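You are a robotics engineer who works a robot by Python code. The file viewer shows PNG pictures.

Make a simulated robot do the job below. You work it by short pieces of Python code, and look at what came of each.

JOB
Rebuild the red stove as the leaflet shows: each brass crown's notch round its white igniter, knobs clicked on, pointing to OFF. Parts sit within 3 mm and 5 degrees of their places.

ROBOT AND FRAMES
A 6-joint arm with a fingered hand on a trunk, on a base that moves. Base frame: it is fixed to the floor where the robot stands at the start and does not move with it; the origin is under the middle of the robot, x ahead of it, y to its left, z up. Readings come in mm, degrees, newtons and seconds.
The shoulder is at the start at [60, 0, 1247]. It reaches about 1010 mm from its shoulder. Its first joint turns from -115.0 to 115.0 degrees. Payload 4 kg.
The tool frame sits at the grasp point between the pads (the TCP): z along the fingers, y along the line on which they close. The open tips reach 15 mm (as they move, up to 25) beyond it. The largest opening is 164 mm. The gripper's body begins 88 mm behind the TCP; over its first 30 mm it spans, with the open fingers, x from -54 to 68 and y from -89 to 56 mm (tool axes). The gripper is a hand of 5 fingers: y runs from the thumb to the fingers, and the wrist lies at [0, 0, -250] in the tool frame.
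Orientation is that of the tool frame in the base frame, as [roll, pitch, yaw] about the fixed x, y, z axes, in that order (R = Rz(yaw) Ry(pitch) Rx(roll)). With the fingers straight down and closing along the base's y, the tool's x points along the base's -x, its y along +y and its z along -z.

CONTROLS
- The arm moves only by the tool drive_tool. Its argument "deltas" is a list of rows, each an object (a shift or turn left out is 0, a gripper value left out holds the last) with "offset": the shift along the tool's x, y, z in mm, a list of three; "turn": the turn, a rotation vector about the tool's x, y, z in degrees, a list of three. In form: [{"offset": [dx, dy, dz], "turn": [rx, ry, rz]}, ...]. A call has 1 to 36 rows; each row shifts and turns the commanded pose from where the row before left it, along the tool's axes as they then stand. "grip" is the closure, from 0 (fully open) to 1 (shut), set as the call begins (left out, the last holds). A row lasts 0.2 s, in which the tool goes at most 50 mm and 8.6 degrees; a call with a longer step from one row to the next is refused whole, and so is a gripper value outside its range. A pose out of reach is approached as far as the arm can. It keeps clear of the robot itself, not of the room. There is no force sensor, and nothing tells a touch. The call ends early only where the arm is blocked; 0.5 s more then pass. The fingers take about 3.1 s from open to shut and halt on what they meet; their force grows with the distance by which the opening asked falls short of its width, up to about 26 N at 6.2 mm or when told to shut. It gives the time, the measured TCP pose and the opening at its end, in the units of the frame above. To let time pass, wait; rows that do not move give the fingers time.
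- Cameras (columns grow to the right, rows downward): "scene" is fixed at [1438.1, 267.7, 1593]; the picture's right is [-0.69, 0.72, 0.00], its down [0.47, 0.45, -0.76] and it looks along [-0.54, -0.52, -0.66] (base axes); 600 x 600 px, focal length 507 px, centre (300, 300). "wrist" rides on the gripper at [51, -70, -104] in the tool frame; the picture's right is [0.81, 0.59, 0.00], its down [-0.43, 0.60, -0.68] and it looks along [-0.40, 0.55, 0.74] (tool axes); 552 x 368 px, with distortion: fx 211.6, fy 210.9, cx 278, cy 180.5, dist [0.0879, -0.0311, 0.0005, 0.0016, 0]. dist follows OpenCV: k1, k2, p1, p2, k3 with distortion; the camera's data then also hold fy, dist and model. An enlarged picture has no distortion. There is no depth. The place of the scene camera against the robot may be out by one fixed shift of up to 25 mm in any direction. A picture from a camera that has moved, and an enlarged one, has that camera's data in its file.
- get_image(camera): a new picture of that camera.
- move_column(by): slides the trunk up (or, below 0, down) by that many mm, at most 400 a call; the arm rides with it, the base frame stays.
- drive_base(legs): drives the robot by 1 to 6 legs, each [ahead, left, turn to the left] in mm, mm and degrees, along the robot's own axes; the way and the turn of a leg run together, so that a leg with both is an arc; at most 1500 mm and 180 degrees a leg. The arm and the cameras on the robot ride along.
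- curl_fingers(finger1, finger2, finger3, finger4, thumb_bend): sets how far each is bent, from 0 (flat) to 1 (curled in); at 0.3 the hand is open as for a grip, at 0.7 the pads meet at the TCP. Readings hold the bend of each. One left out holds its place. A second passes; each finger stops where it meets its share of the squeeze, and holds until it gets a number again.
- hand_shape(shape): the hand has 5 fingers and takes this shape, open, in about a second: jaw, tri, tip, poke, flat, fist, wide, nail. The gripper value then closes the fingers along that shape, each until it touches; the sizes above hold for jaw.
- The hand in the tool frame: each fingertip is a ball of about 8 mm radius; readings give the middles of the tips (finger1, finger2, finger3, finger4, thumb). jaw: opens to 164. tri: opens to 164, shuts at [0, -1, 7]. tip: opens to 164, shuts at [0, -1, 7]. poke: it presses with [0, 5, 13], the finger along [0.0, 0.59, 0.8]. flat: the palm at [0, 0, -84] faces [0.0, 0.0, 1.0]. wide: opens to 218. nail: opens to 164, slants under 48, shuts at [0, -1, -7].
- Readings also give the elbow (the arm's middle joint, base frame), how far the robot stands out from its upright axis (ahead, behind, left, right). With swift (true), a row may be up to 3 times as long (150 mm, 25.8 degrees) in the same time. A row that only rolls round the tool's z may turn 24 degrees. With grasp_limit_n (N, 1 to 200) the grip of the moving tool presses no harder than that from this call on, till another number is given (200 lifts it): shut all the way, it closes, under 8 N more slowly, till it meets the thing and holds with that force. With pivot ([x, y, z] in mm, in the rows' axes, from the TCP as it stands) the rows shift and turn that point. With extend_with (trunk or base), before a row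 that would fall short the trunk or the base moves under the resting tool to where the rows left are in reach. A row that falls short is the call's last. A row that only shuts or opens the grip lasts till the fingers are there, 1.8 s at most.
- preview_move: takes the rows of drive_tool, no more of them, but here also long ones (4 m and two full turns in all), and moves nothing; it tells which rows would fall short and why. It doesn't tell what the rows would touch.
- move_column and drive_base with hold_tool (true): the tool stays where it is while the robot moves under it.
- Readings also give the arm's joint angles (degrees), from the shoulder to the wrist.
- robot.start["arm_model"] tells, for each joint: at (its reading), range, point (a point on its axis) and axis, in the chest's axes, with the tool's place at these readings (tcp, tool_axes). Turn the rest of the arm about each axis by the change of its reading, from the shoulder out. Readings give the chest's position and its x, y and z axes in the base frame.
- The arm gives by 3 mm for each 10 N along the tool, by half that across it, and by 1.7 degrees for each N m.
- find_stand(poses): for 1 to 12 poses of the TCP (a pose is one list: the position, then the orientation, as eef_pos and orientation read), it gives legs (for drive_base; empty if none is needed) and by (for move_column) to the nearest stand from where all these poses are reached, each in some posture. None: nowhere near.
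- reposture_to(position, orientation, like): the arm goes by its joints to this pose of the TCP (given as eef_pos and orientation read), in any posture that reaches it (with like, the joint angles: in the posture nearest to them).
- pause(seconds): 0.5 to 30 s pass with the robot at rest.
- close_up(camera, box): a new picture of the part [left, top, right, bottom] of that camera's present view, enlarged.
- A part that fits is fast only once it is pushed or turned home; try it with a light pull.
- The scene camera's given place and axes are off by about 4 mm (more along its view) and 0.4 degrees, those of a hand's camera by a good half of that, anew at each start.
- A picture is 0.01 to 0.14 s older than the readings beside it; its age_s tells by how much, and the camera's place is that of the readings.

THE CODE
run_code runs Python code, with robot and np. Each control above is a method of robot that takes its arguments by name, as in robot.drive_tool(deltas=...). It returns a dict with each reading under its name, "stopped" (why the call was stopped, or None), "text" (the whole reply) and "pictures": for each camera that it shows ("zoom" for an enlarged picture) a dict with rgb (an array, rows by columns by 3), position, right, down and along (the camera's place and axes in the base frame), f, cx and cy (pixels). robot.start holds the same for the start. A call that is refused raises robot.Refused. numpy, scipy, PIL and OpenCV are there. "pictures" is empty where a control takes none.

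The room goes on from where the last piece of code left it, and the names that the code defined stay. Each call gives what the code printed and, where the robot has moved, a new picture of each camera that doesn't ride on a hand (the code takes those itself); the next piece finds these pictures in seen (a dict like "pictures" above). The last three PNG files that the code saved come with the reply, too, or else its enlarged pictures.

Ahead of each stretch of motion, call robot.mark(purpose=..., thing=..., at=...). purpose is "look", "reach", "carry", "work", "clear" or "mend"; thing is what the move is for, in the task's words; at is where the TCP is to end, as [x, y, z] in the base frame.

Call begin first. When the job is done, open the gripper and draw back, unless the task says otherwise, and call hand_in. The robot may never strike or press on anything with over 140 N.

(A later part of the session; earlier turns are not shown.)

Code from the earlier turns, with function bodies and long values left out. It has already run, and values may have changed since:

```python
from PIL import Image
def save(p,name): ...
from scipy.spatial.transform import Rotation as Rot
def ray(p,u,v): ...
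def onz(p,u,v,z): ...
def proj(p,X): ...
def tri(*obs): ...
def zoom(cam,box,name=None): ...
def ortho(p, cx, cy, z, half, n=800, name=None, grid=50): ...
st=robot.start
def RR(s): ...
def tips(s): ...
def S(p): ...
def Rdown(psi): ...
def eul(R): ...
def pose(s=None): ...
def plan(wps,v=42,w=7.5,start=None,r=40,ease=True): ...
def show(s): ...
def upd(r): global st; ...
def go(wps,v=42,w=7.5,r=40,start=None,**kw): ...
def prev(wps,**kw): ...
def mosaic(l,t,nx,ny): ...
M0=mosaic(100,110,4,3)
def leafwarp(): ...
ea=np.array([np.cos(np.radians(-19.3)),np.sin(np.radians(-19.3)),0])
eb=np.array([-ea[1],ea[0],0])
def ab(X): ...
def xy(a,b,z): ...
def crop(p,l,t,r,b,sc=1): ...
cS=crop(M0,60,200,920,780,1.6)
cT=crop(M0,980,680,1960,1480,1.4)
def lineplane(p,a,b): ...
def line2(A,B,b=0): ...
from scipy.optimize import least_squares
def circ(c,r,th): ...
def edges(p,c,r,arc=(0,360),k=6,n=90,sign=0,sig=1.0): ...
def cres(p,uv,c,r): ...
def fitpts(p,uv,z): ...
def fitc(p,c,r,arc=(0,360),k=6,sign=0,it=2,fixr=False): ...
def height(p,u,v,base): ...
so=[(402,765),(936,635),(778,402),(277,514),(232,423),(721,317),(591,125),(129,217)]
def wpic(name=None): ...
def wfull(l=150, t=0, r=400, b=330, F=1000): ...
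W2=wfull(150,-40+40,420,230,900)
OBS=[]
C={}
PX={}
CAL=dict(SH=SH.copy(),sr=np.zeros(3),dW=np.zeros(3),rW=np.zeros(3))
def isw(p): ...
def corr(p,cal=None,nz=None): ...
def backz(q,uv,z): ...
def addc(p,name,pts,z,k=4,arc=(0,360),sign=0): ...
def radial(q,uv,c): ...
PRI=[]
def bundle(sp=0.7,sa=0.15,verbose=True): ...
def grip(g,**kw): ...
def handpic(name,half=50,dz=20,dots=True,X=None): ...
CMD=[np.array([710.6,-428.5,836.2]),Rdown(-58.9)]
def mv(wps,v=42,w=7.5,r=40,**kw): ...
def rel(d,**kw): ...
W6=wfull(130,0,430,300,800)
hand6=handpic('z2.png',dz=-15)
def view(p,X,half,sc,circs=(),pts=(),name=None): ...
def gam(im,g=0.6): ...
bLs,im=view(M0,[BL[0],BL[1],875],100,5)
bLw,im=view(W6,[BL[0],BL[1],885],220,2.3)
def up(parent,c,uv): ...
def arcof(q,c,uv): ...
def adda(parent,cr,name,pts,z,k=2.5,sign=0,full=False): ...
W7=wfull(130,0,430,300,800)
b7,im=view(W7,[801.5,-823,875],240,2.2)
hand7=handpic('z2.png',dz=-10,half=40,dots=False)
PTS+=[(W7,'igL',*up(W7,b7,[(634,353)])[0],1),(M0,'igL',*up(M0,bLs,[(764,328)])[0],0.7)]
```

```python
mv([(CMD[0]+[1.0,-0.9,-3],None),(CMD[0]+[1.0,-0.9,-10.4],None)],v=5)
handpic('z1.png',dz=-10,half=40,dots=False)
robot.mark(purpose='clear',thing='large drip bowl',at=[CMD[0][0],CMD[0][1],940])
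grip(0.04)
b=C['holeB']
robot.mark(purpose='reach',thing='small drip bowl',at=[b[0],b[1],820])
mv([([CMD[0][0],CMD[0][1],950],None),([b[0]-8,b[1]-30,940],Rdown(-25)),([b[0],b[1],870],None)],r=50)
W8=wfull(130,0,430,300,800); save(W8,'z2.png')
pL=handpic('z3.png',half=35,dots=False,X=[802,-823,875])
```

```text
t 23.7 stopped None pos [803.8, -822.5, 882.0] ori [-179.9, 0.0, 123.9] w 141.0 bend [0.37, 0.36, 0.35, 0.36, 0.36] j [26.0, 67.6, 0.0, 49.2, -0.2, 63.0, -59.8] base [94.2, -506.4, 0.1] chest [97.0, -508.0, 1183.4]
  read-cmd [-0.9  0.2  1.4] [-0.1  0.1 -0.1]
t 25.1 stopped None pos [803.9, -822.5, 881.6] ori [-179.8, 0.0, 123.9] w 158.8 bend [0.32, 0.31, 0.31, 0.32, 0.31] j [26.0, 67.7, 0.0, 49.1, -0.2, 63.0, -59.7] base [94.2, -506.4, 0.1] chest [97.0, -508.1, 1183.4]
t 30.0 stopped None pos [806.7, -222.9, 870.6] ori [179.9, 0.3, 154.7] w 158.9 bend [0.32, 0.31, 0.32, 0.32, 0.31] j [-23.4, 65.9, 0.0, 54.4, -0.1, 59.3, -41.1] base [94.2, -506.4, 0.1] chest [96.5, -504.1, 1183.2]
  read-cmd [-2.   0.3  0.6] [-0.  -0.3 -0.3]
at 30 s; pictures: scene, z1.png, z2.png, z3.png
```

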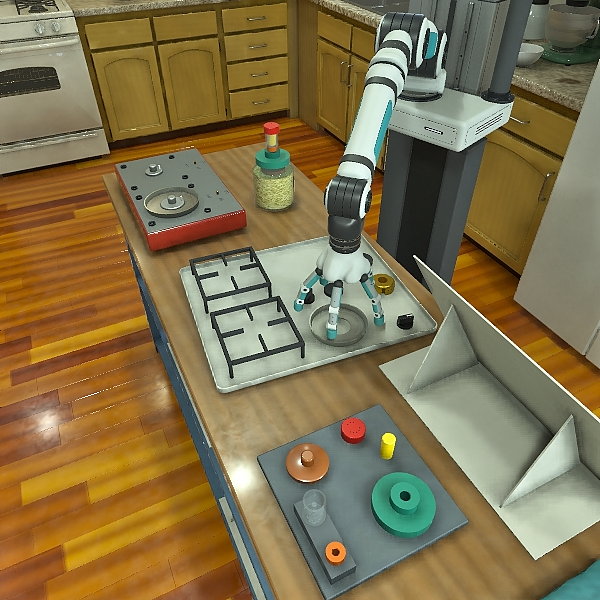

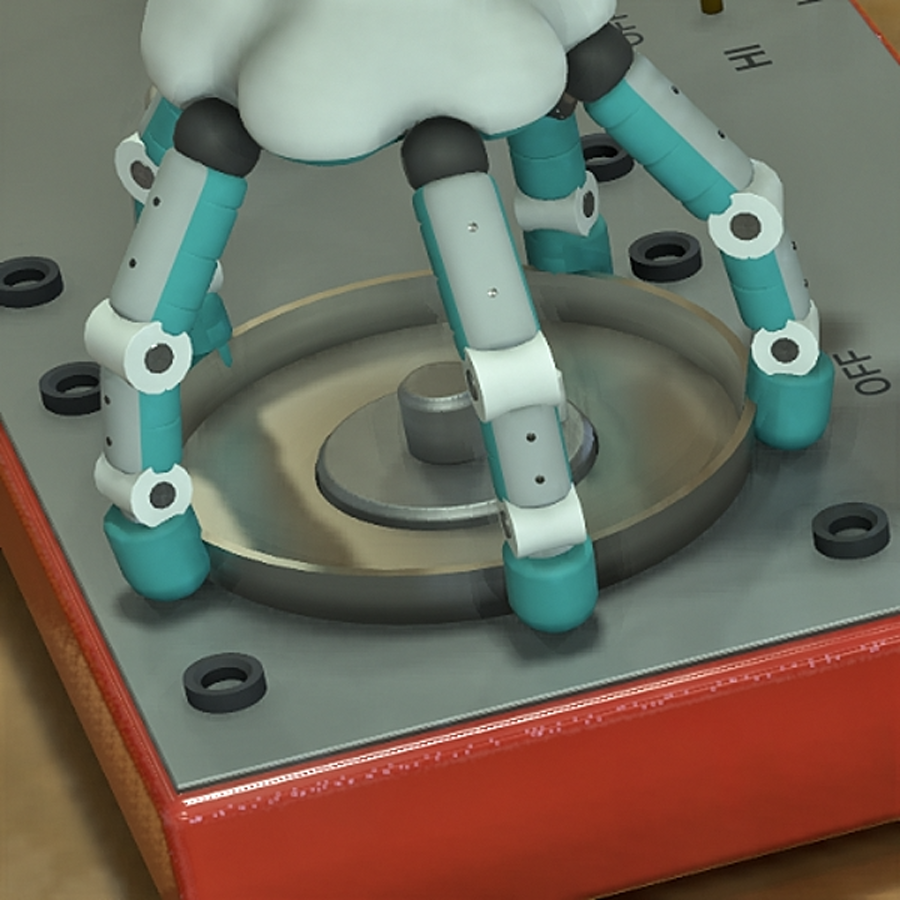

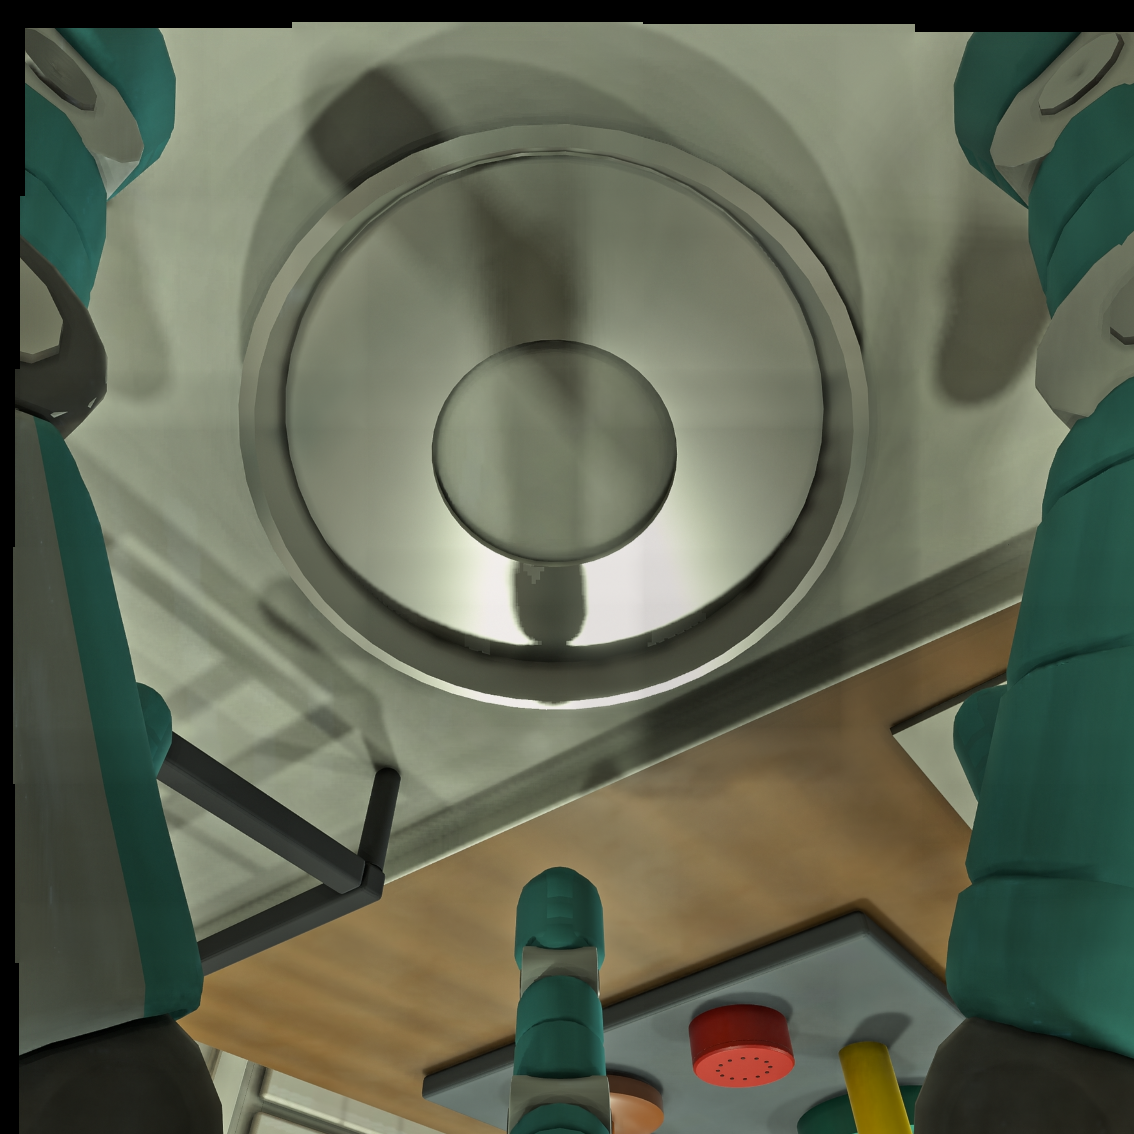

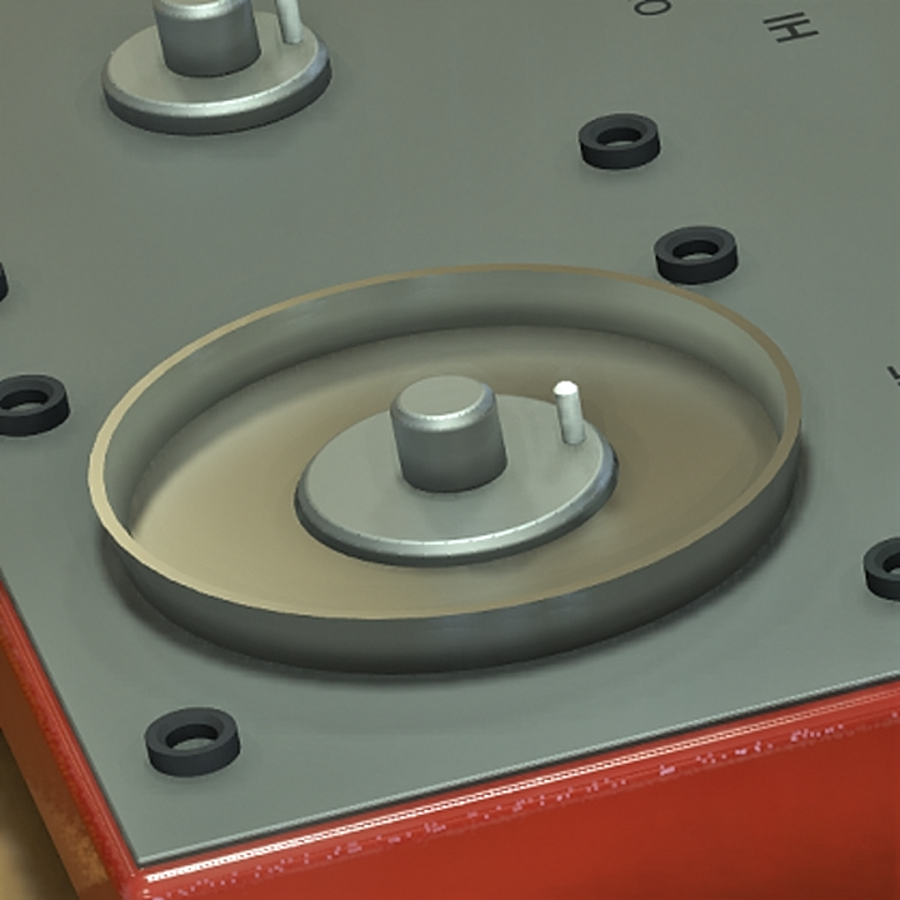

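```python
adda(W8,None,'holeB',[(432,452),(554,339),(677,452),(554,567)],807.5,k=2,full=True)
adda(W8,None,'rimB',[(239,415),(553,124),(869,415),(555,710)],819.7,k=2,full=True)
adda(cT,None,'rimB',[(384,838),(450,722),(632,663),(810,715),(880,838)],819.7,k=2)
PTS+=[(W8,'lb',891,732,2.5)]
PRI.append(lambda cc,pp:np.r_[(cc['rimB'][:2]-cc['holeB'][:2])/0.2,(cc['rimB'][2]-cc['rimA'][2])/0.3,(cc['holeB'][2]-cc['holeA'][2])/0.3])
bundle(sp=1.0,sa=0.2,verbose=False); print(W8['nz'])
b=C['holeB']
mv([([b[0]+.7,b[1],820.5],None)],v=15,grip=0.12)
grip(1,grasp_limit_n=12); print(st['fingertips'])
handpic('z2.png',half=55);
```

```text
holeB [ 808.3 -225.4  807.5] 27.07 87 0.23
rimB [ 808.3 -225.4  819.7] 64.19 89 0.25
rimB [ 808.4 -223.   819.7] 63.88 89 0.17
{'SH': array([  8.03,  -2.04, -17.21]), 'sr': array([0.03, 0.25, 0.39]), 'dW': array([-0.41,  0.01,  2.97]), 'rW': array([ 0.17,  0.12, -0.08])} sd [3.74 3.1  3.1  0.12 0.14 0.1  1.35 1.2  1.25 0.1  0.11 0.12]
holeA [ 708.31 -431.94  807.24   33.84] [1.51 1.47 0.79 0.1 ]
holeB [ 808.77 -224.73  807.41   26.94] [1.67 1.63 0.81 0.09]
crL [ 634.17 -236.6   827.41   11.62] [1.55 1.5  0.82 0.08]
crS [ 578.61 -422.12  827.41   11.62] [1.46 1.38 0.8  0.08]
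capL [ 588.89 -335.19  813.43   29.92] [1.49 1.42 0.85 0.22]
capS [ 724.56 -310.2   813.35   22.93] [1.56 1.52 0.82 0.18]
rimA [ 708.5  -431.93  819.7    73.78] [1.52 1.47 0.77 0.23]
holeA_b [ 707.55 -430.34  807.23   33.79] [1.67 1.6  0.8  0.14]
postL [ 802.46 -823.88  888.95   10.91] [1.65 1.61 1.13 0.1 ]
discL [ 802.45 -824.    871.61   32.51] [1.65 1.62 1.13 0.13]
discLb [ 802.45 -824.    866.54   32.53] [1.65 1.62 1.14 0.16]
hA6 [ 800.06 -826.37  923.65   33.93] [1.64 1.6  1.14 0.13]
rA6 [ 800.21 -827.81  934.78   73.71] [1.68 1.63 1.16 0.25]
hA7 [ 801.38 -822.95  879.7    33.87] [1.64 1.61 1.13 0.13]
rimB [ 808.68 -224.67  819.58   63.84] [1.67 1.63 0.81 0.22]
k2 [ 796.05 -334.78  828.41] [1.64 1.59 0.85]
k1 [ 693.07 -120.05  827.3 ] [2.17 1.91 1.78]
lb [839.11 -92.3  801.99] [2.02 2.02 1.3 ]
igL [ 778.11 -814.83  887.04] [1.62 1.6  1.14]
[ 0.2  1.  -0.5  0.   0.   0.1]
t 31.5 stopped None pos [808.5, -226.2, 821.0] ori [180.0, 0.3, 154.7] w 141.4 bend [0.36, 0.36, 0.36, 0.36, 0.35] j [-23.2, 71.4, 0.0, 51.5, -0.1, 56.7, -41.4] base [94.2, -506.4, 0.1] chest [96.5, -504.1, 1183.2]
  read-cmd [-1.  -1.5  0.5] [-0.1 -0.3 -0.3]
t 33.1 stopped None pos [808.8, -225.9, 820.5] ori [180.0, 0.3, 154.7] w 121.3 bend [0.4, 0.4, 0.41, 0.41, 0.4] j [-23.2, 71.5, 0.0, 51.3, -0.1, 56.7, -41.4] base [94.2, -506.4, 0.1] chest [96.6, -504.0, 1183.2]
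[[64.5, -22.4, 6.2], [41.5, 55.7, 5.4], [-40.5, 55.3, 6.7], [-64.4, -21.4, 5.7], [-0.2, -67.7, 7.2]]
at 33 s; pictures: scene, z2.png
```

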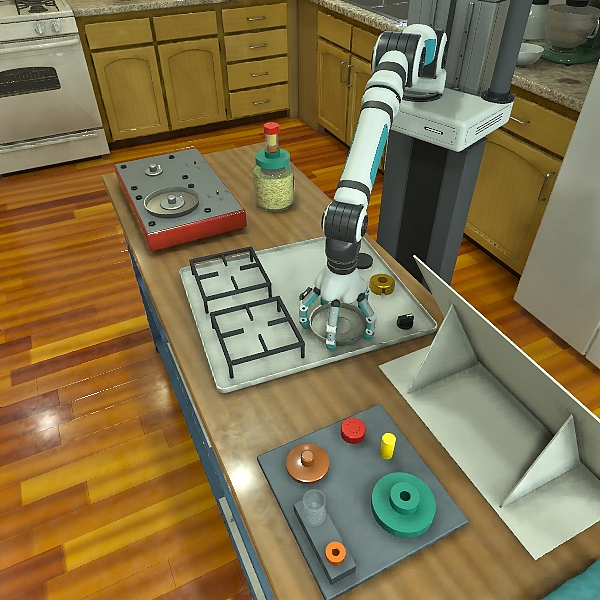

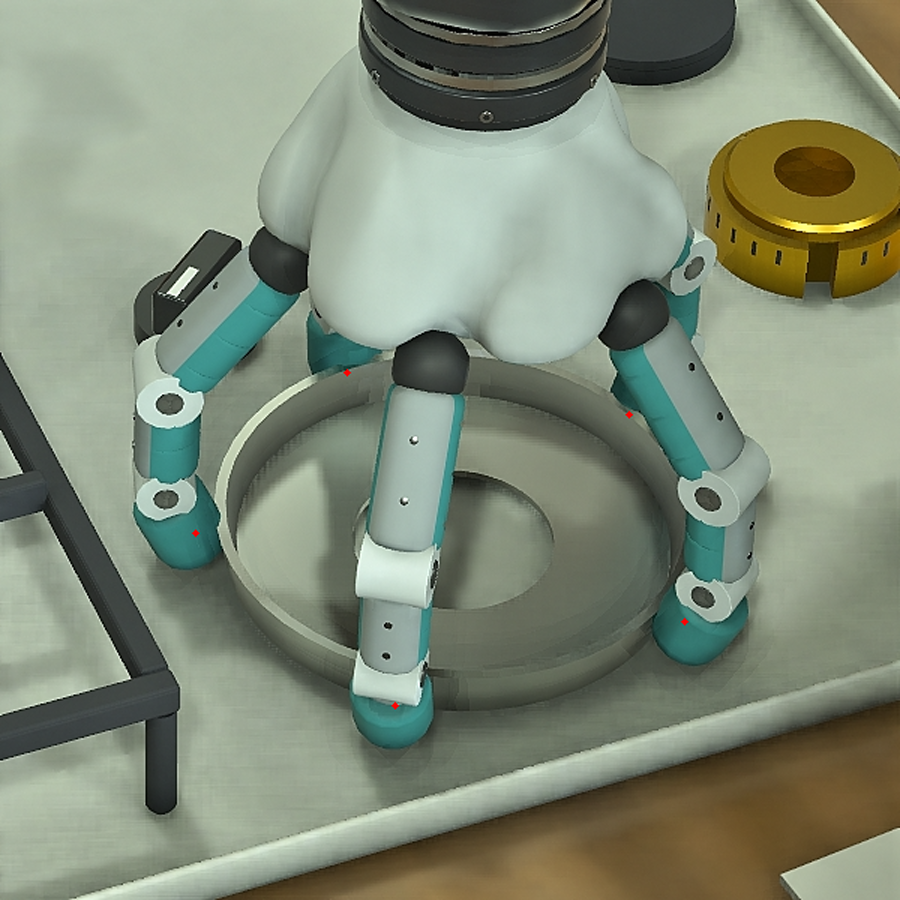

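```python
Sv=corr(cS); so3=np.array([onz(Sv,*uv,872.5) for uv in so]); BL=so3[:4].mean(0); BS=so3[4:].mean(0); print(BL,BS,C['discL'])
BS=BS+(C['discL'][:3]-BL); print(BS)
dv=-175*eb-2*ea
robot.mark(purpose='carry',thing='small drip bowl',at=[BS[0],BS[1],881])
mv([([CMD[0][0],CMD[0][1],945],None),([BS[0]-dv[0],BS[1]-dv[1],945],None)],v=38,r=60)
def drive(d):
    before=np.array(st['robot x, y, heading']); r=upd(robot.drive_base(legs=[[float(d[0]),float(d[1]),0]]))
    after=np.array(r['robot x, y, heading']); Rz=Rot.from_euler('z',after[2]-before[2],degrees=True).as_matrix()
    CMD[0]=Rz@(CMD[0]-np.r_[before[:2],0])+np.r_[after[:2],0]; CMD[1]=Rz@CMD[1]
    print('  read-cmd',np.array(r['eef_pos'])-CMD[0],Rot.from_matrix(RR(r)@CMD[1].T).as_rotvec(degrees=True),'a,b',ab(after[:2]))
drive(dv)
mv([([BS[0],BS[1],915],None)],v=16)
W9=wfull(130,0,430,300,800); 
b9,im=view(W9,[BS[0],BS[1],892],240,2.2); Image.fromarray(gam(im,.7)).save('z1.png')
hand9=handpic('z2.png',dz=-15,half=35,dots=False)
bSs,im=view(M0,[BS[0],BS[1],875],80,6); Image.fromarray(im).save('z3.png')
```

```text
[ 803.2 -822.5  872.5] [  729.7 -1019.    872.5] [ 802.4 -824.   871.6   32.5]
[  728.9 -1020.6   871.6]
t 38.5 stopped None pos [787.2, -856.4, 946.1] ori [-179.9, 0.3, 154.7] w 119.3 bend [0.41, 0.4, 0.41, 0.41, 0.41] j [29.0, 62.1, 0.0, 50.0, -0.1, 67.6, -93.6] base [94.2, -506.4, 0.1] chest [97.3, -507.2, 1182.4]
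  read-cmd [-1.4 -0.3  1.1] [-0.2 -0.2 -0.3]
t 40.4 stopped None pos [727.2, -1020.2, 944.5] ori [-179.9, 0.2, 154.7] w 119.3 bend [0.41, 0.4, 0.41, 0.41, 0.41] j [29.0, 62.1, 0.0, 50.2, -0.1, 67.5, -93.6] base [36.6, -672.3, -0.0] chest [37.1, -670.7, 1183.5]
  read-cmd [-3.2  3.  -0.5] [-0.2 -0.1 -0.2] a,b [ 256.7 -622.4]
t 41.4 stopped None pos [725.8, -1016.7, 914.5] ori [-179.8, 0.0, 154.8] w 119.3 bend [0.41, 0.4, 0.41, 0.41, 0.41] j [28.9, 63.9, 0.0, 51.3, -0.1, 64.5, -93.5] base [36.6, -672.3, -0.0] chest [37.2, -670.5, 1183.5]
  read-cmd [-3.1  3.9 -0.5] [-0.2  0.1 -0.1]
at 41 s; pictures: scene, z1.png, z2.png, z3.png
```

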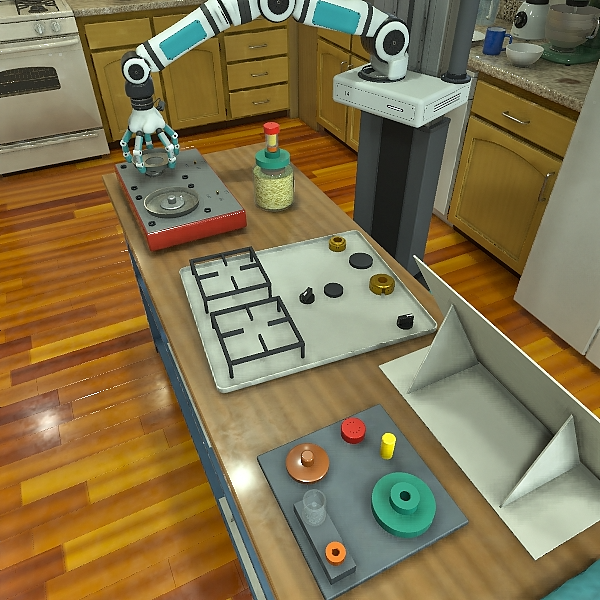

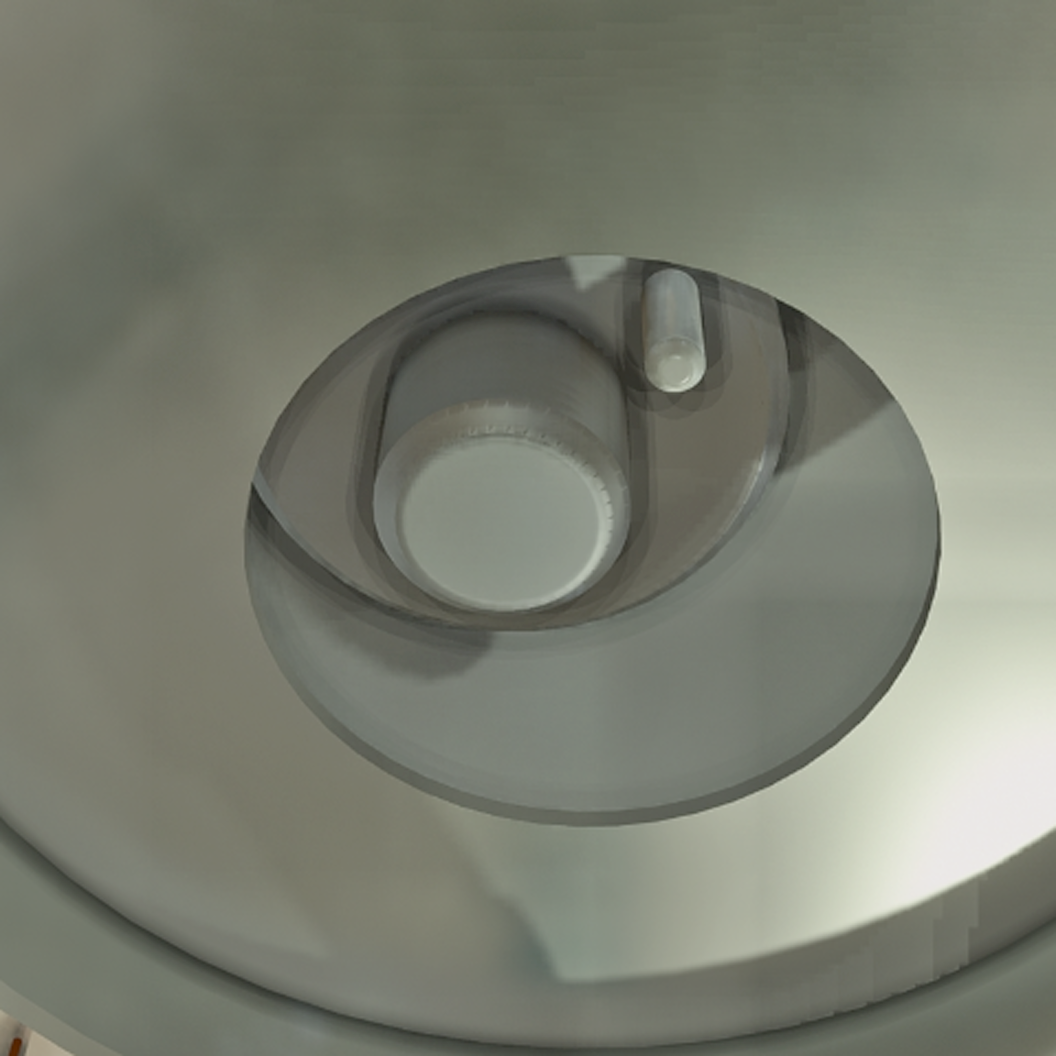

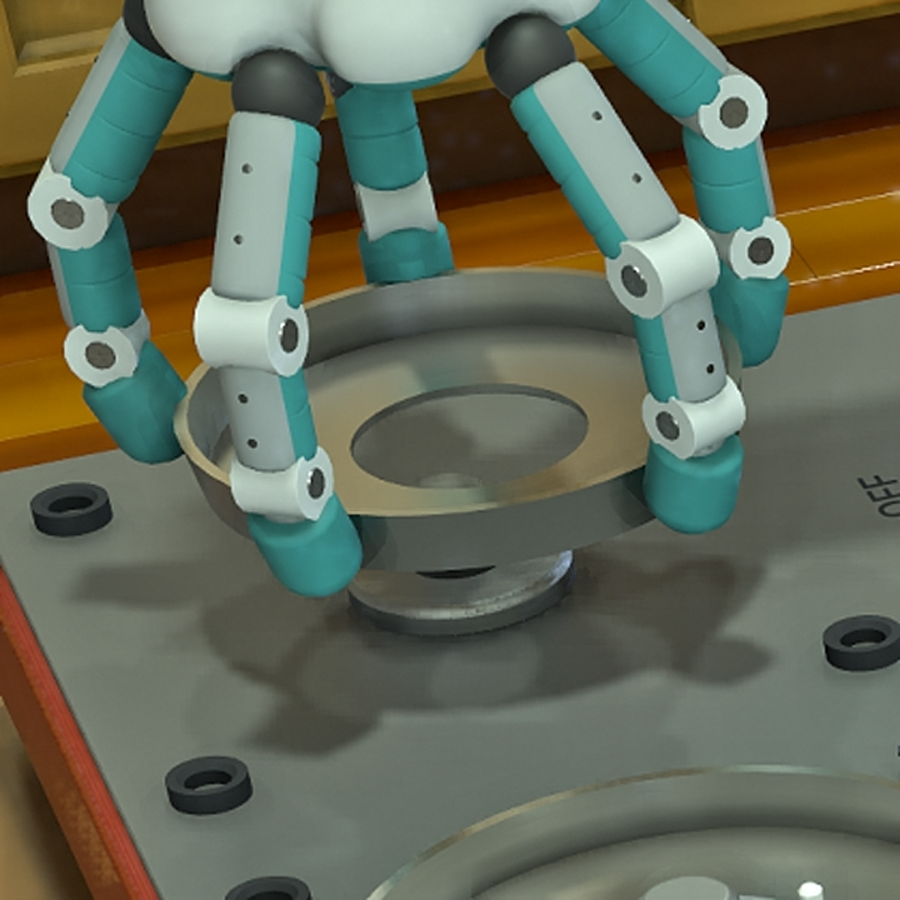

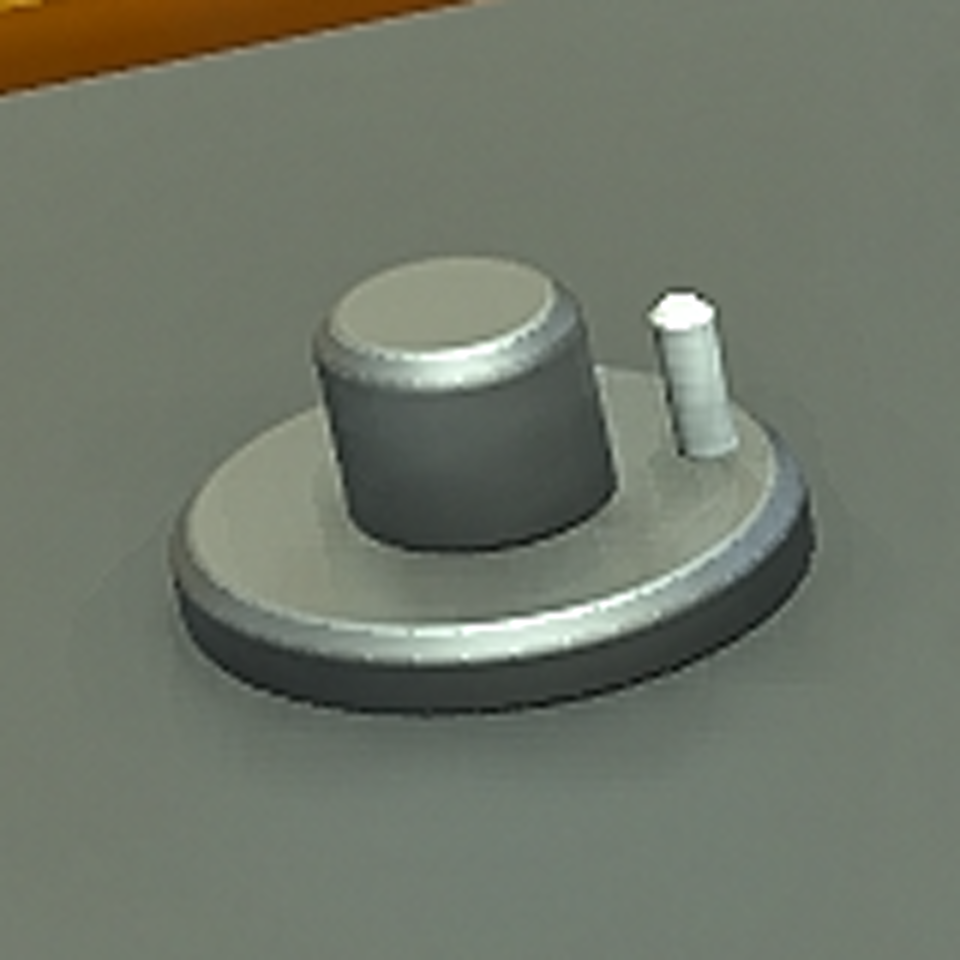

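```python
import inspect,time
def bundle(sp=1.0,sa=0.2,verbose=False,only=None,names=None):
    # only: list of wrist pics whose pose is solved; calibration is then held fixed
    if only is None: O,P=OBS,PTS
    else:
        nm={o[1] for o in OBS+PTS if any(o[0] is w for w in only)}|set(names or [])
        O=[o for o in OBS if o[1] in nm];P=[o for o in PTS if o[1] in nm]
    wp=[]
    for o in O+P:
        if isw(o[0]) and not any(o[0] is w for w in wp) and (only is None or any(o[0] is w for w in only)): wp.append(o[0])
    cn=[n for n in C if any(o[1]==n for o in O)];pn=[n for n in PX if any(o[1]==n for o in P)]
    x0=np.concatenate([np.r_[CAL['SH'],CAL['sr'],CAL['dW'],CAL['rW']] if only is None else []]+[w.get('nz',np.zeros(6)) for w in wp]+[C[n] for n in cn]+[PX[n] for n in pn])
    def un(x):
        if only is None: cal=dict(SH=x[0:3],sr=x[3:6],dW=x[6:9],rW=x[9:12]);i=12
        else: cal=CAL;i=0
        nz={id(w):x[i+6*k:i+6*k+6] for k,w in enumerate(wp)};i+=6*len(wp)
        cc={n:x[i+4*k:i+4*k+4] for k,n in enumerate(cn)};i+=4*len(cn)
        pp={n:x[i+3*k:i+3*k+3] for k,n in enumerate(pn)}
        return cal,nz,cc,pp
    def F(x,det=False):
        cal,nz,cc,pp=un(x); R=[cal['SH']/15,cal['sr']/.3,cal['dW']/1.6,cal['rW']/.18]
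        for w in wp: n=nz[id(w)]; s=w.get('sp',sp); R+= [n[:3]/np.array([s,s,sp]),n[3:]/sa]
        Q={}
        def g(p):
            if id(p) not in Q: Q[id(p)]=corr(p,cal,nz.get(id(p)))
            return Q[id(p)]
        for p,n,uv in O:
            r=radial(g(p),uv,cc[n]); R.append(r/0.7*np.sqrt(6/len(uv)))
            if det: print(' ',n,'w' if isw(p) else 's',round(float(np.sqrt((r**2).mean())),2),end=';')
        for p,n,u,v,s in P:
            r=proj(g(p),pp[n])[0]-[u,v]; R.append(r/s)
            if det: print(' ',n,'w' if isw(p) else 's',r,end=';')
        ca={**C,**cc};pa={**PX,**pp}
        for f in PRI: R.append(np.atleast_1d(f(ca,pa)))
        return np.concatenate(R)
    s=least_squares(F,x0,loss='soft_l1',f_scale=2.)
    cal,nz,cc,pp=un(s.x); CAL.update(cal); C.update(cc); PX.update(pp)
    for w in wp: w['nz']=nz[id(w)]
    if verbose or only is not None: F(s.x,True); print()
    with np.printoptions(precision=2):
        if only is None: print(CAL)
        for w in wp[-3:]: print('nz',w['nz'])
        for n in cn: print(n,C[n])
        for n in pn: print(n,PX[n])
def same(a,b,idx,s=0.1,off=0): PRI.append(lambda cc,pp:(cc[a][idx]-cc[b][idx]-off)/s)
W9['sp']=3
adda(M0,bSs,'postS',[(316,360),(360,385),(430,391),(520,368),(582,315)],889,k=1.5)
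adda(M0,bSs,'discS',[(180,590),(280,646),(430,663),(650,622),(808,505)],871.6,k=1.5)
adda(M0,bSs,'discSb',[(186,630),(280,695),(430,714),(650,675),(815,555)],866.5,k=1.5)
adda(W9,b9,'postS',[(376,480),(420,420),(500,398),(590,430),(630,500)],889)
adda(W9,b9,'discS',[(262,495),(380,600),(515,630),(680,577),(772,480)],871.6)
adda(W9,b9,'hB9',[(244,540),(592,255),(941,540),(592,826)],902,k=2,full=True)
adda(hand9,None,'hB9',np.array([(351,450),(470,385),(588,422),(470,488)])/1.5,902,k=2,full=True)
PX['igS']=np.array([712,-1014,887.]); 
PTS+=[(W9,'igS',*up(W9,b9,[(677,370)])[0],1),(M0,'igS',*up(M0,bSs,[(682,303)])[0],0.7)]
same('postS','discS',[0,1]);same('discSb','discS',[0,1,3]);same('hB9','holeB',[3]);same('postS','postL',[2,3],0.2);same('discS','discL',[2],0.3)
t=time.time();bundle(only=[W9],names=['discSb']);print(time.time()-t)
```

```text
postS [  729.5 -1020.5   889. ] 10.57 84 0.26
discS [  728.8 -1021.1   871.6] 25.64 89 0.08
discSb [  728.6 -1021.3   866.5] 25.81 90 0.09
postS [  730.8 -1022.4   889. ] 11.19 90 0.61
discS [  730.4 -1022.4   871.6] 26.17 85 0.26
hB9 [  724.5 -1017.    902. ] 27.32 90 0.13
hB9 [  720.3 -1019.    902. ] 27.07 90 0.22
  postS s 0.49;  discS s 0.22;  discSb s 0.15;  postS w 0.66;  discS w 0.44;  hB9 w 0.18;  hB9 s 0.27;  igS w [ 0.1 -0.1];  igS s [-0.2 -0. ];
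nz [-1.83  1.33 -0.28 -0.03 -0.07  0.01]
postS [  728.86 -1021.16   888.92    11.05]
discS [  728.82 -1021.13   871.72    25.93]
discSb [  728.81 -1021.12   866.66    25.93]
hB9 [  721.83 -1016.32   903.38    26.95]
igS [  710.71 -1014.5    886.67]
0.17649364471435547
at 41 s; pictures: none, as the robot has not moved
```

```python
CMD[0]=CMD[0]+[-4.5,4.5,0]
mv([(CMD[0]+[7,-4.8,-10],None),(CMD[0]+[7,-4.8,-24],None)],v=12)
W10=wfull(130,0,430,300,800); W10['sp']=3
b10,im=view(W10,[728.8,-1021.1,880],220,2.4); Image.fromarray(gam(im,.7)).save('z1.png')
hand10=handpic('z2.png',dz=-15,half=35,dots=False)
def auto(p,name,c,arc=(0,360),k=3,sign=0):
    q=corr(p); c=np.array(c,float); c2,r,uv,e=fitc(q,c[:3],c[3],arc=arc,k=k,sign=sign,fixr=True,it=3)
    res=cres(q,uv,c2,r); uv=uv[abs(res)<max(1.0,3*e)]
    OBS.append((p,name,uv)); C.setdefault(name,np.r_[c2,r]); print(name,c2,round(r,2),len(uv),round(e,2))
```

```text
t 42.6 stopped None pos [732.9, -1021.5, 890.9] ori [-179.8, 0.0, 154.8] w 119.3 bend [0.41, 0.4, 0.41, 0.41, 0.41] j [29.0, 68.1, 0.0, 47.0, -0.1, 64.7, -93.6] base [36.6, -672.3, -0.0] chest [37.3, -670.5, 1183.5]
  read-cmd [ 1.5 -0.6 -0.1] [-0.2  0.1 -0.1]
at 43 s; pictures: scene, z1.png, z2.png
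```

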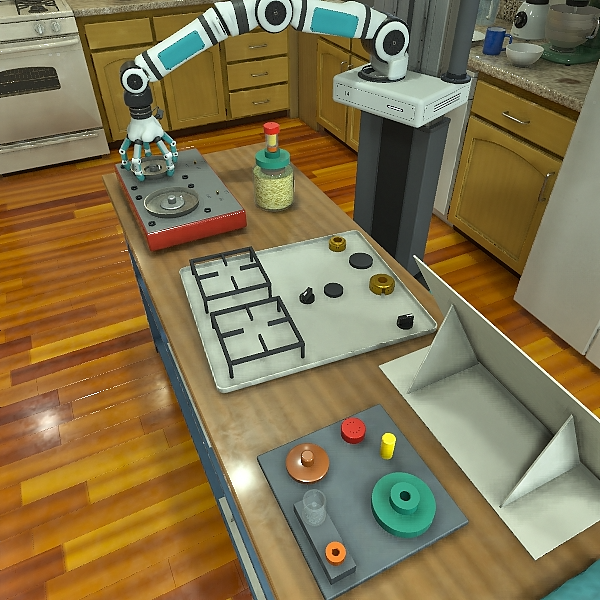

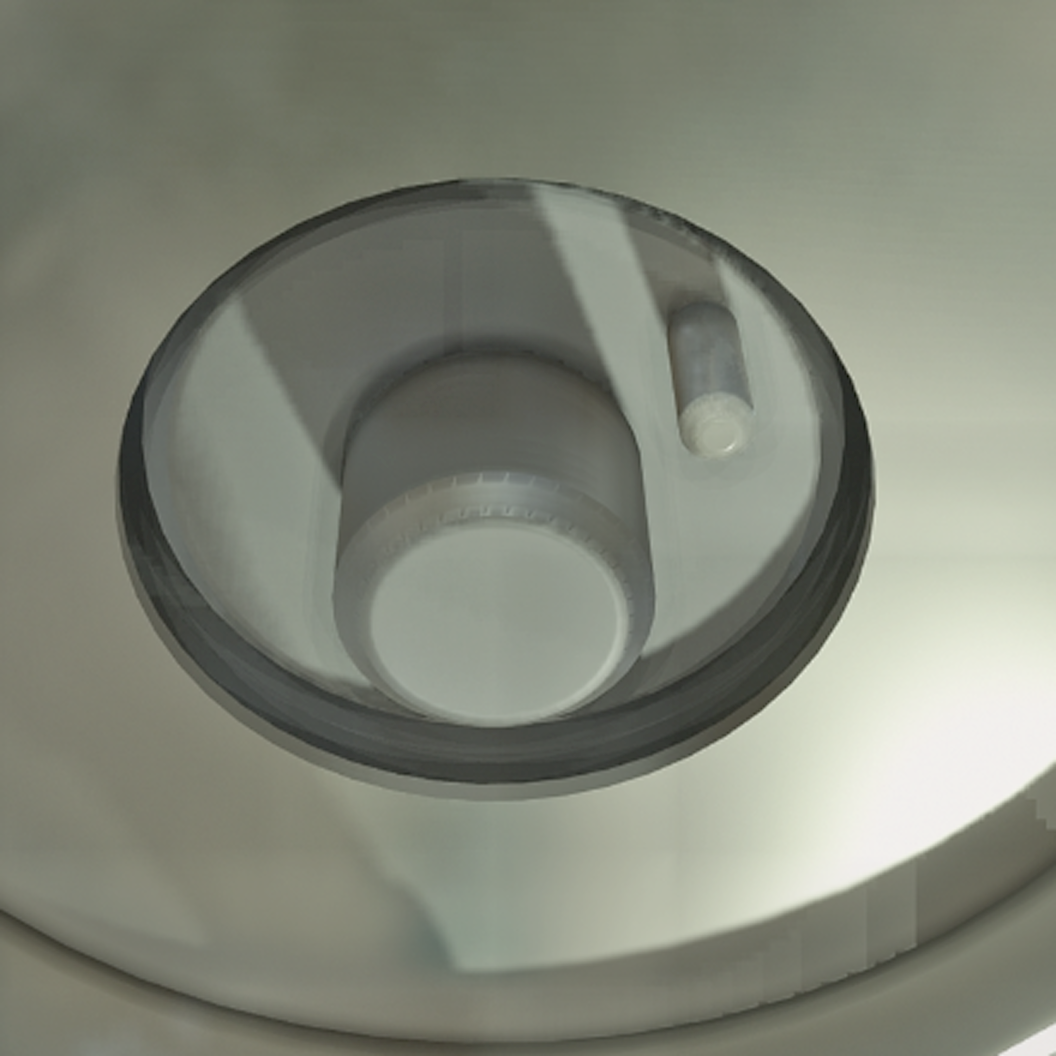

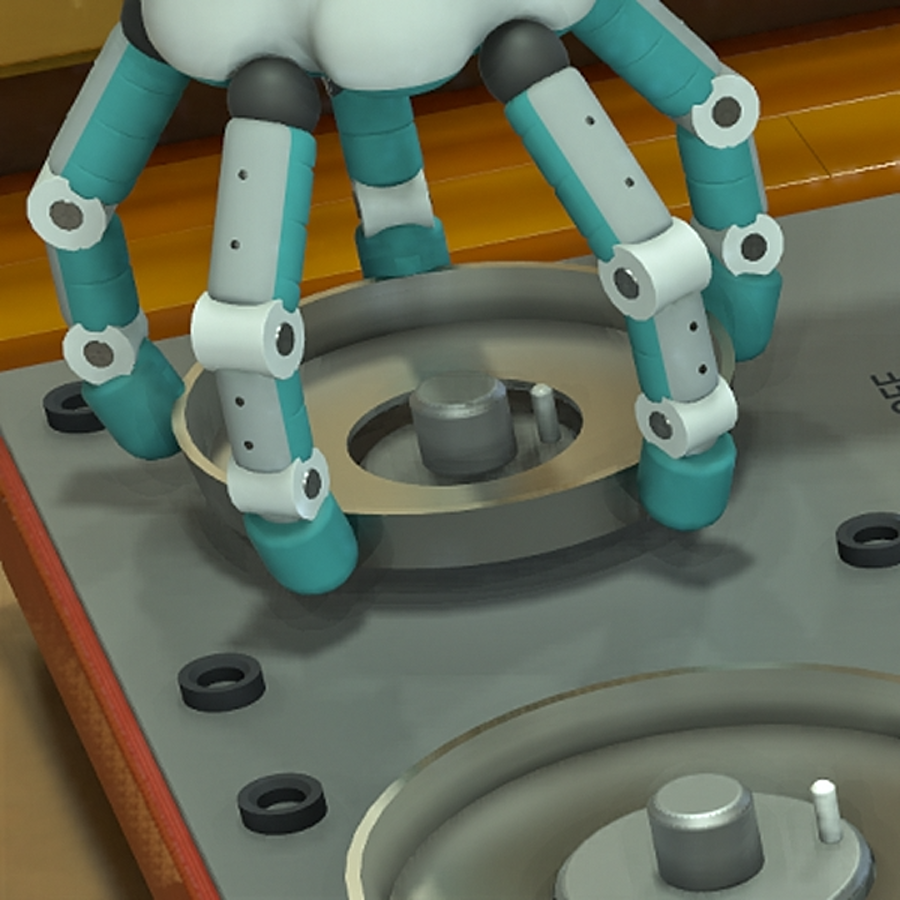

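```python
adda(W10,b10,'postS',[(334,590),(400,500),(495,471),(590,500),(654,590)],889)
adda(W10,b10,'hB10',[(116,480),(495,178),(875,480),(495,801)],879.4,k=2,full=True)
adda(hand10,None,'hB10',np.array([(347,447),(400,480),(465,485),(540,468),(583,422)])/1.5,879.4,k=2)
PTS+=[(W10,'igS',*up(W10,b10,[(716,436)])[0],1)]
same('hB10','holeB',[3]); bundle(only=[W10],names=['discS','discSb'])
def az(P,c): return np.degrees(np.arctan2(P[1]-c[1],P[0]-c[0])).round(1), np.hypot(P[0]-c[0],P[1]-c[1]).round(1)
T=corr(cT); ZT=804.8
for uv in [(991,605),(1021,605)]: print('L bottom',az(onz(T,*uv,ZT),C['crL']))
for uv in [(995,550),(1026,550)]: P=onz(T,*uv,ZT+18); print('L top',az(P,C['crL']))
q=corr(W2)
for uv in [(547,129),(547,156),(560,129),(560,156)]: print('S',az(onz(q,*uv,ZT+18),C['crS']))
print('ign',az(PX['igL'],C['postL']),az(PX['igS'],C['postS']))
_,a=view(M0,C['crL'][:3]-[0,0,10],100,4.5,circs=[[*C['crL'][:2],ZT,30.6],[*C['crL'][:2],ZT+18,30.6],[*C['crL'][:3],25]])
_,b=view(M0,C['crS'][:3]-[0,0,10],75,6,circs=[[*C['crS'][:2],ZT,22.6],[*C['crS'][:2],ZT+18,22.6],[*C['crS'][:3],17]])
Image.fromarray(np.hstack([a,b])).save('z1.png')
```

```text
postS [  729.9 -1023.3   889. ] 10.99 81 0.23
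hB10 [  730.4 -1023.    879.4] 26.97 90 0.02
hB10 [  728.7 -1021.3   879.4] 26.85 90 0.13
  postS s 0.51;  discS s 0.22;  discSb s 0.14;  postS w 0.7;  discS w 0.42;  postS w 0.34;  hB10 w 0.24;  hB10 s 0.23;  igS w [-0.7  0.6];  igS s [-0.6  0. ];  igS w [ 1.  -0.7];
nz [-1.34  2.02  0.28  0.02  0.03  0.01]
postS [  728.81 -1021.15   888.9     11.03]
discS [  728.79 -1021.13   871.72    25.95]
discSb [  728.78 -1021.12   866.67    25.95]
hB10 [  728.98 -1020.89   879.7     26.95]
igS [  710.89 -1014.57   886.7 ]
L bottom (np.float64(35.4), np.float64(29.9))
L bottom (np.float64(51.5), np.float64(29.9))
L top (np.float64(33.7), np.float64(27.6))
L top (np.float64(51.7), np.float64(27.5))
S (np.float64(-90.6), np.float64(23.5))
S (np.float64(-70.6), np.float64(22.7))
S (np.float64(-93.9), np.float64(19.5))
S (np.float64(-69.6), np.float64(18.5))
ign (np.float64(159.6), np.float64(26.0)) (np.float64(159.8), np.float64(19.1))
at 43 s; pictures: z1.png
```

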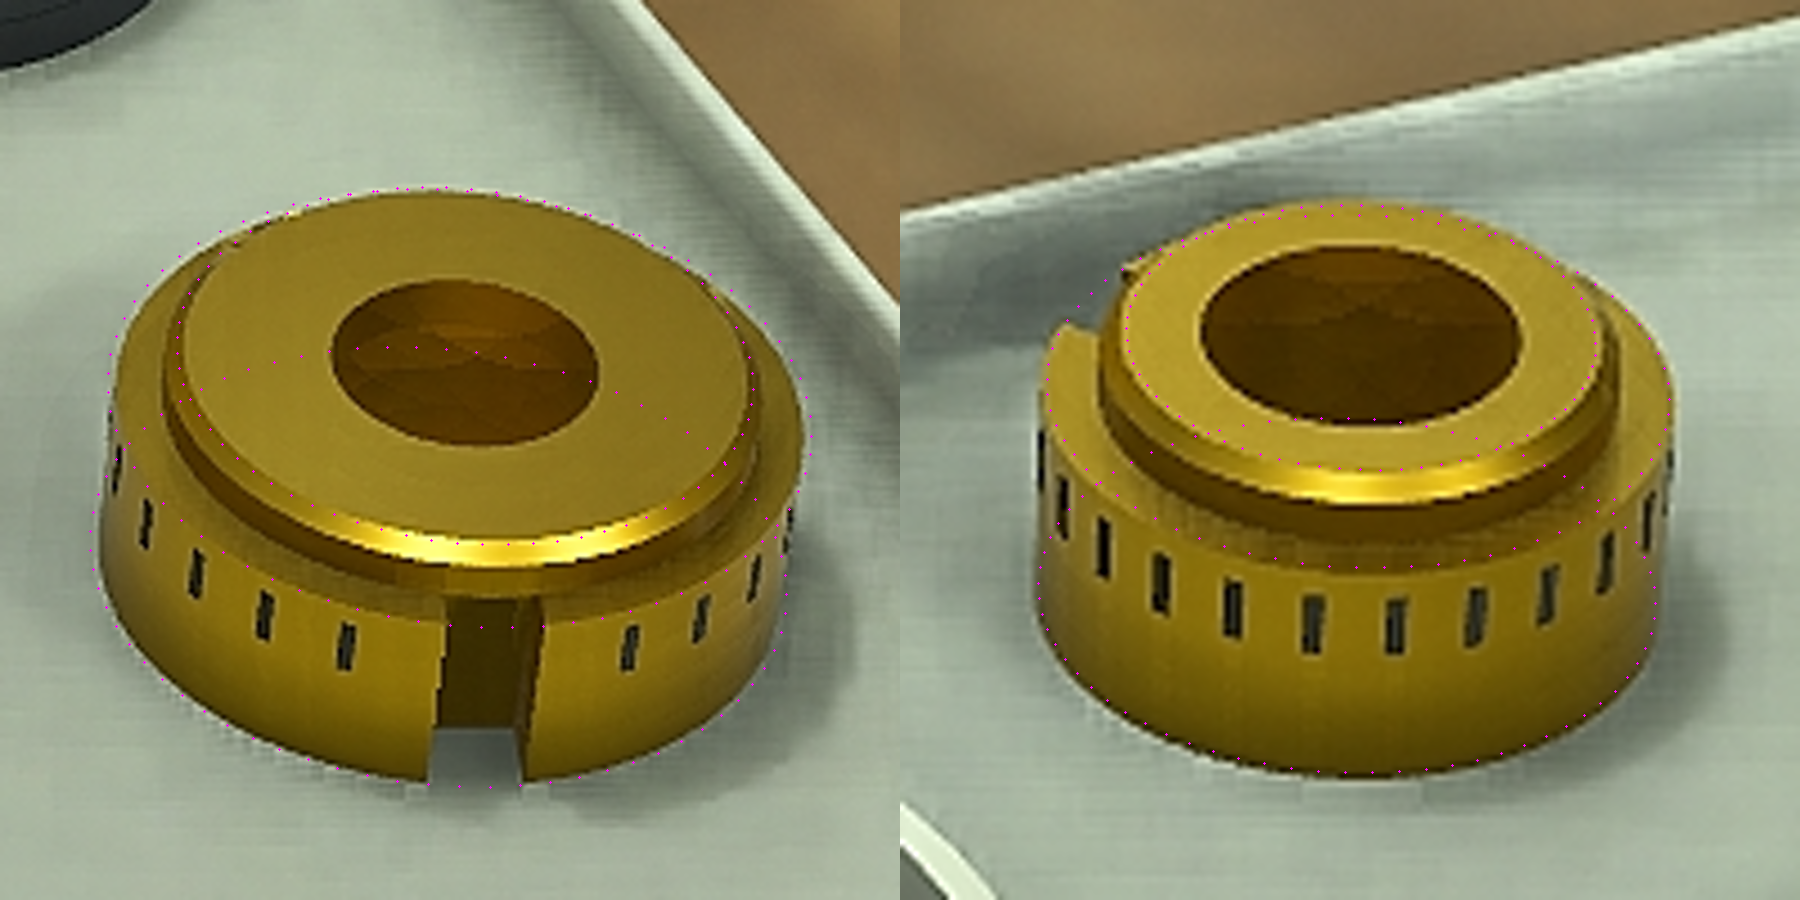

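```python
mv([(CMD[0]+[-0.2,-0.2,-10.4],None)],v=5)
robot.mark(purpose='clear',thing='small drip bowl',at=[CMD[0][0],CMD[0][1],950])
grip(0.14)
c=C['crL']; psi=43.2-234
robot.mark(purpose='reach',thing='large brass crown',at=[c[0],c[1],823])
wps=[([CMD[0][0],CMD[0][1],955],None),([775,-700,960],Rdown(-90)),([c[0]+10,c[1]-30,940],Rdown(psi)),([c[0],c[1],875],None)]
prev(wps,start=CMD,r=60)
mv(wps,r=60)
W11=wfull(130,0,430,300,800); W11['sp']=2; save(W11,'z2.png')
pS=handpic('z3.png',half=35,dots=False,X=[729,-1021,875])
```

```text
t 43.7 stopped None pos [732.8, -1021.5, 880.9] ori [-179.9, 0.0, 154.8] w 119.3 bend [0.41, 0.4, 0.41, 0.41, 0.41] j [29.0, 69.3, 0.0, 46.1, 0.0, 64.3, -93.7] base [36.6, -672.3, -0.0] chest [37.0, -670.5, 1183.6]
  read-cmd [ 1.6 -0.4  0.3] [-0.1  0.  -0.1]
t 45.2 stopped None pos [733.2, -1021.3, 881.4] ori [-179.8, 0.0, 154.8] w 142.1 bend [0.35, 0.35, 0.35, 0.36, 0.35] j [29.0, 69.3, 0.0, 46.2, -0.1, 64.3, -93.6] base [36.6, -672.3, -0.0] chest [37.1, -670.5, 1183.5]
every row is in reach
fingertips at the last pose, as now bent (base frame): [[716.0, -228.0, 865.0], [672.0, -310.0, 865.0], [579.0, -292.0, 865.0], [570.0, -200.0, 865.0], [653.0, -160.0, 865.0]]
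t 51.7 stopped None pos [637.7, -236.2, 872.1] ori [179.6, 0.0, -11.1] w 142.0 bend [0.36, 0.36, 0.36, 0.36, 0.35] j [-38.5, 62.8, 0.0, 60.0, -0.4, 57.3, 139.8] base [36.6, -672.3, -0.0] chest [37.8, -669.2, 1182.9]
  read-cmd [ 3.5  0.4 -2.9] [-0.4  0.1 -0.3]
at 52 s; pictures: scene, z2.png, z3.png
```

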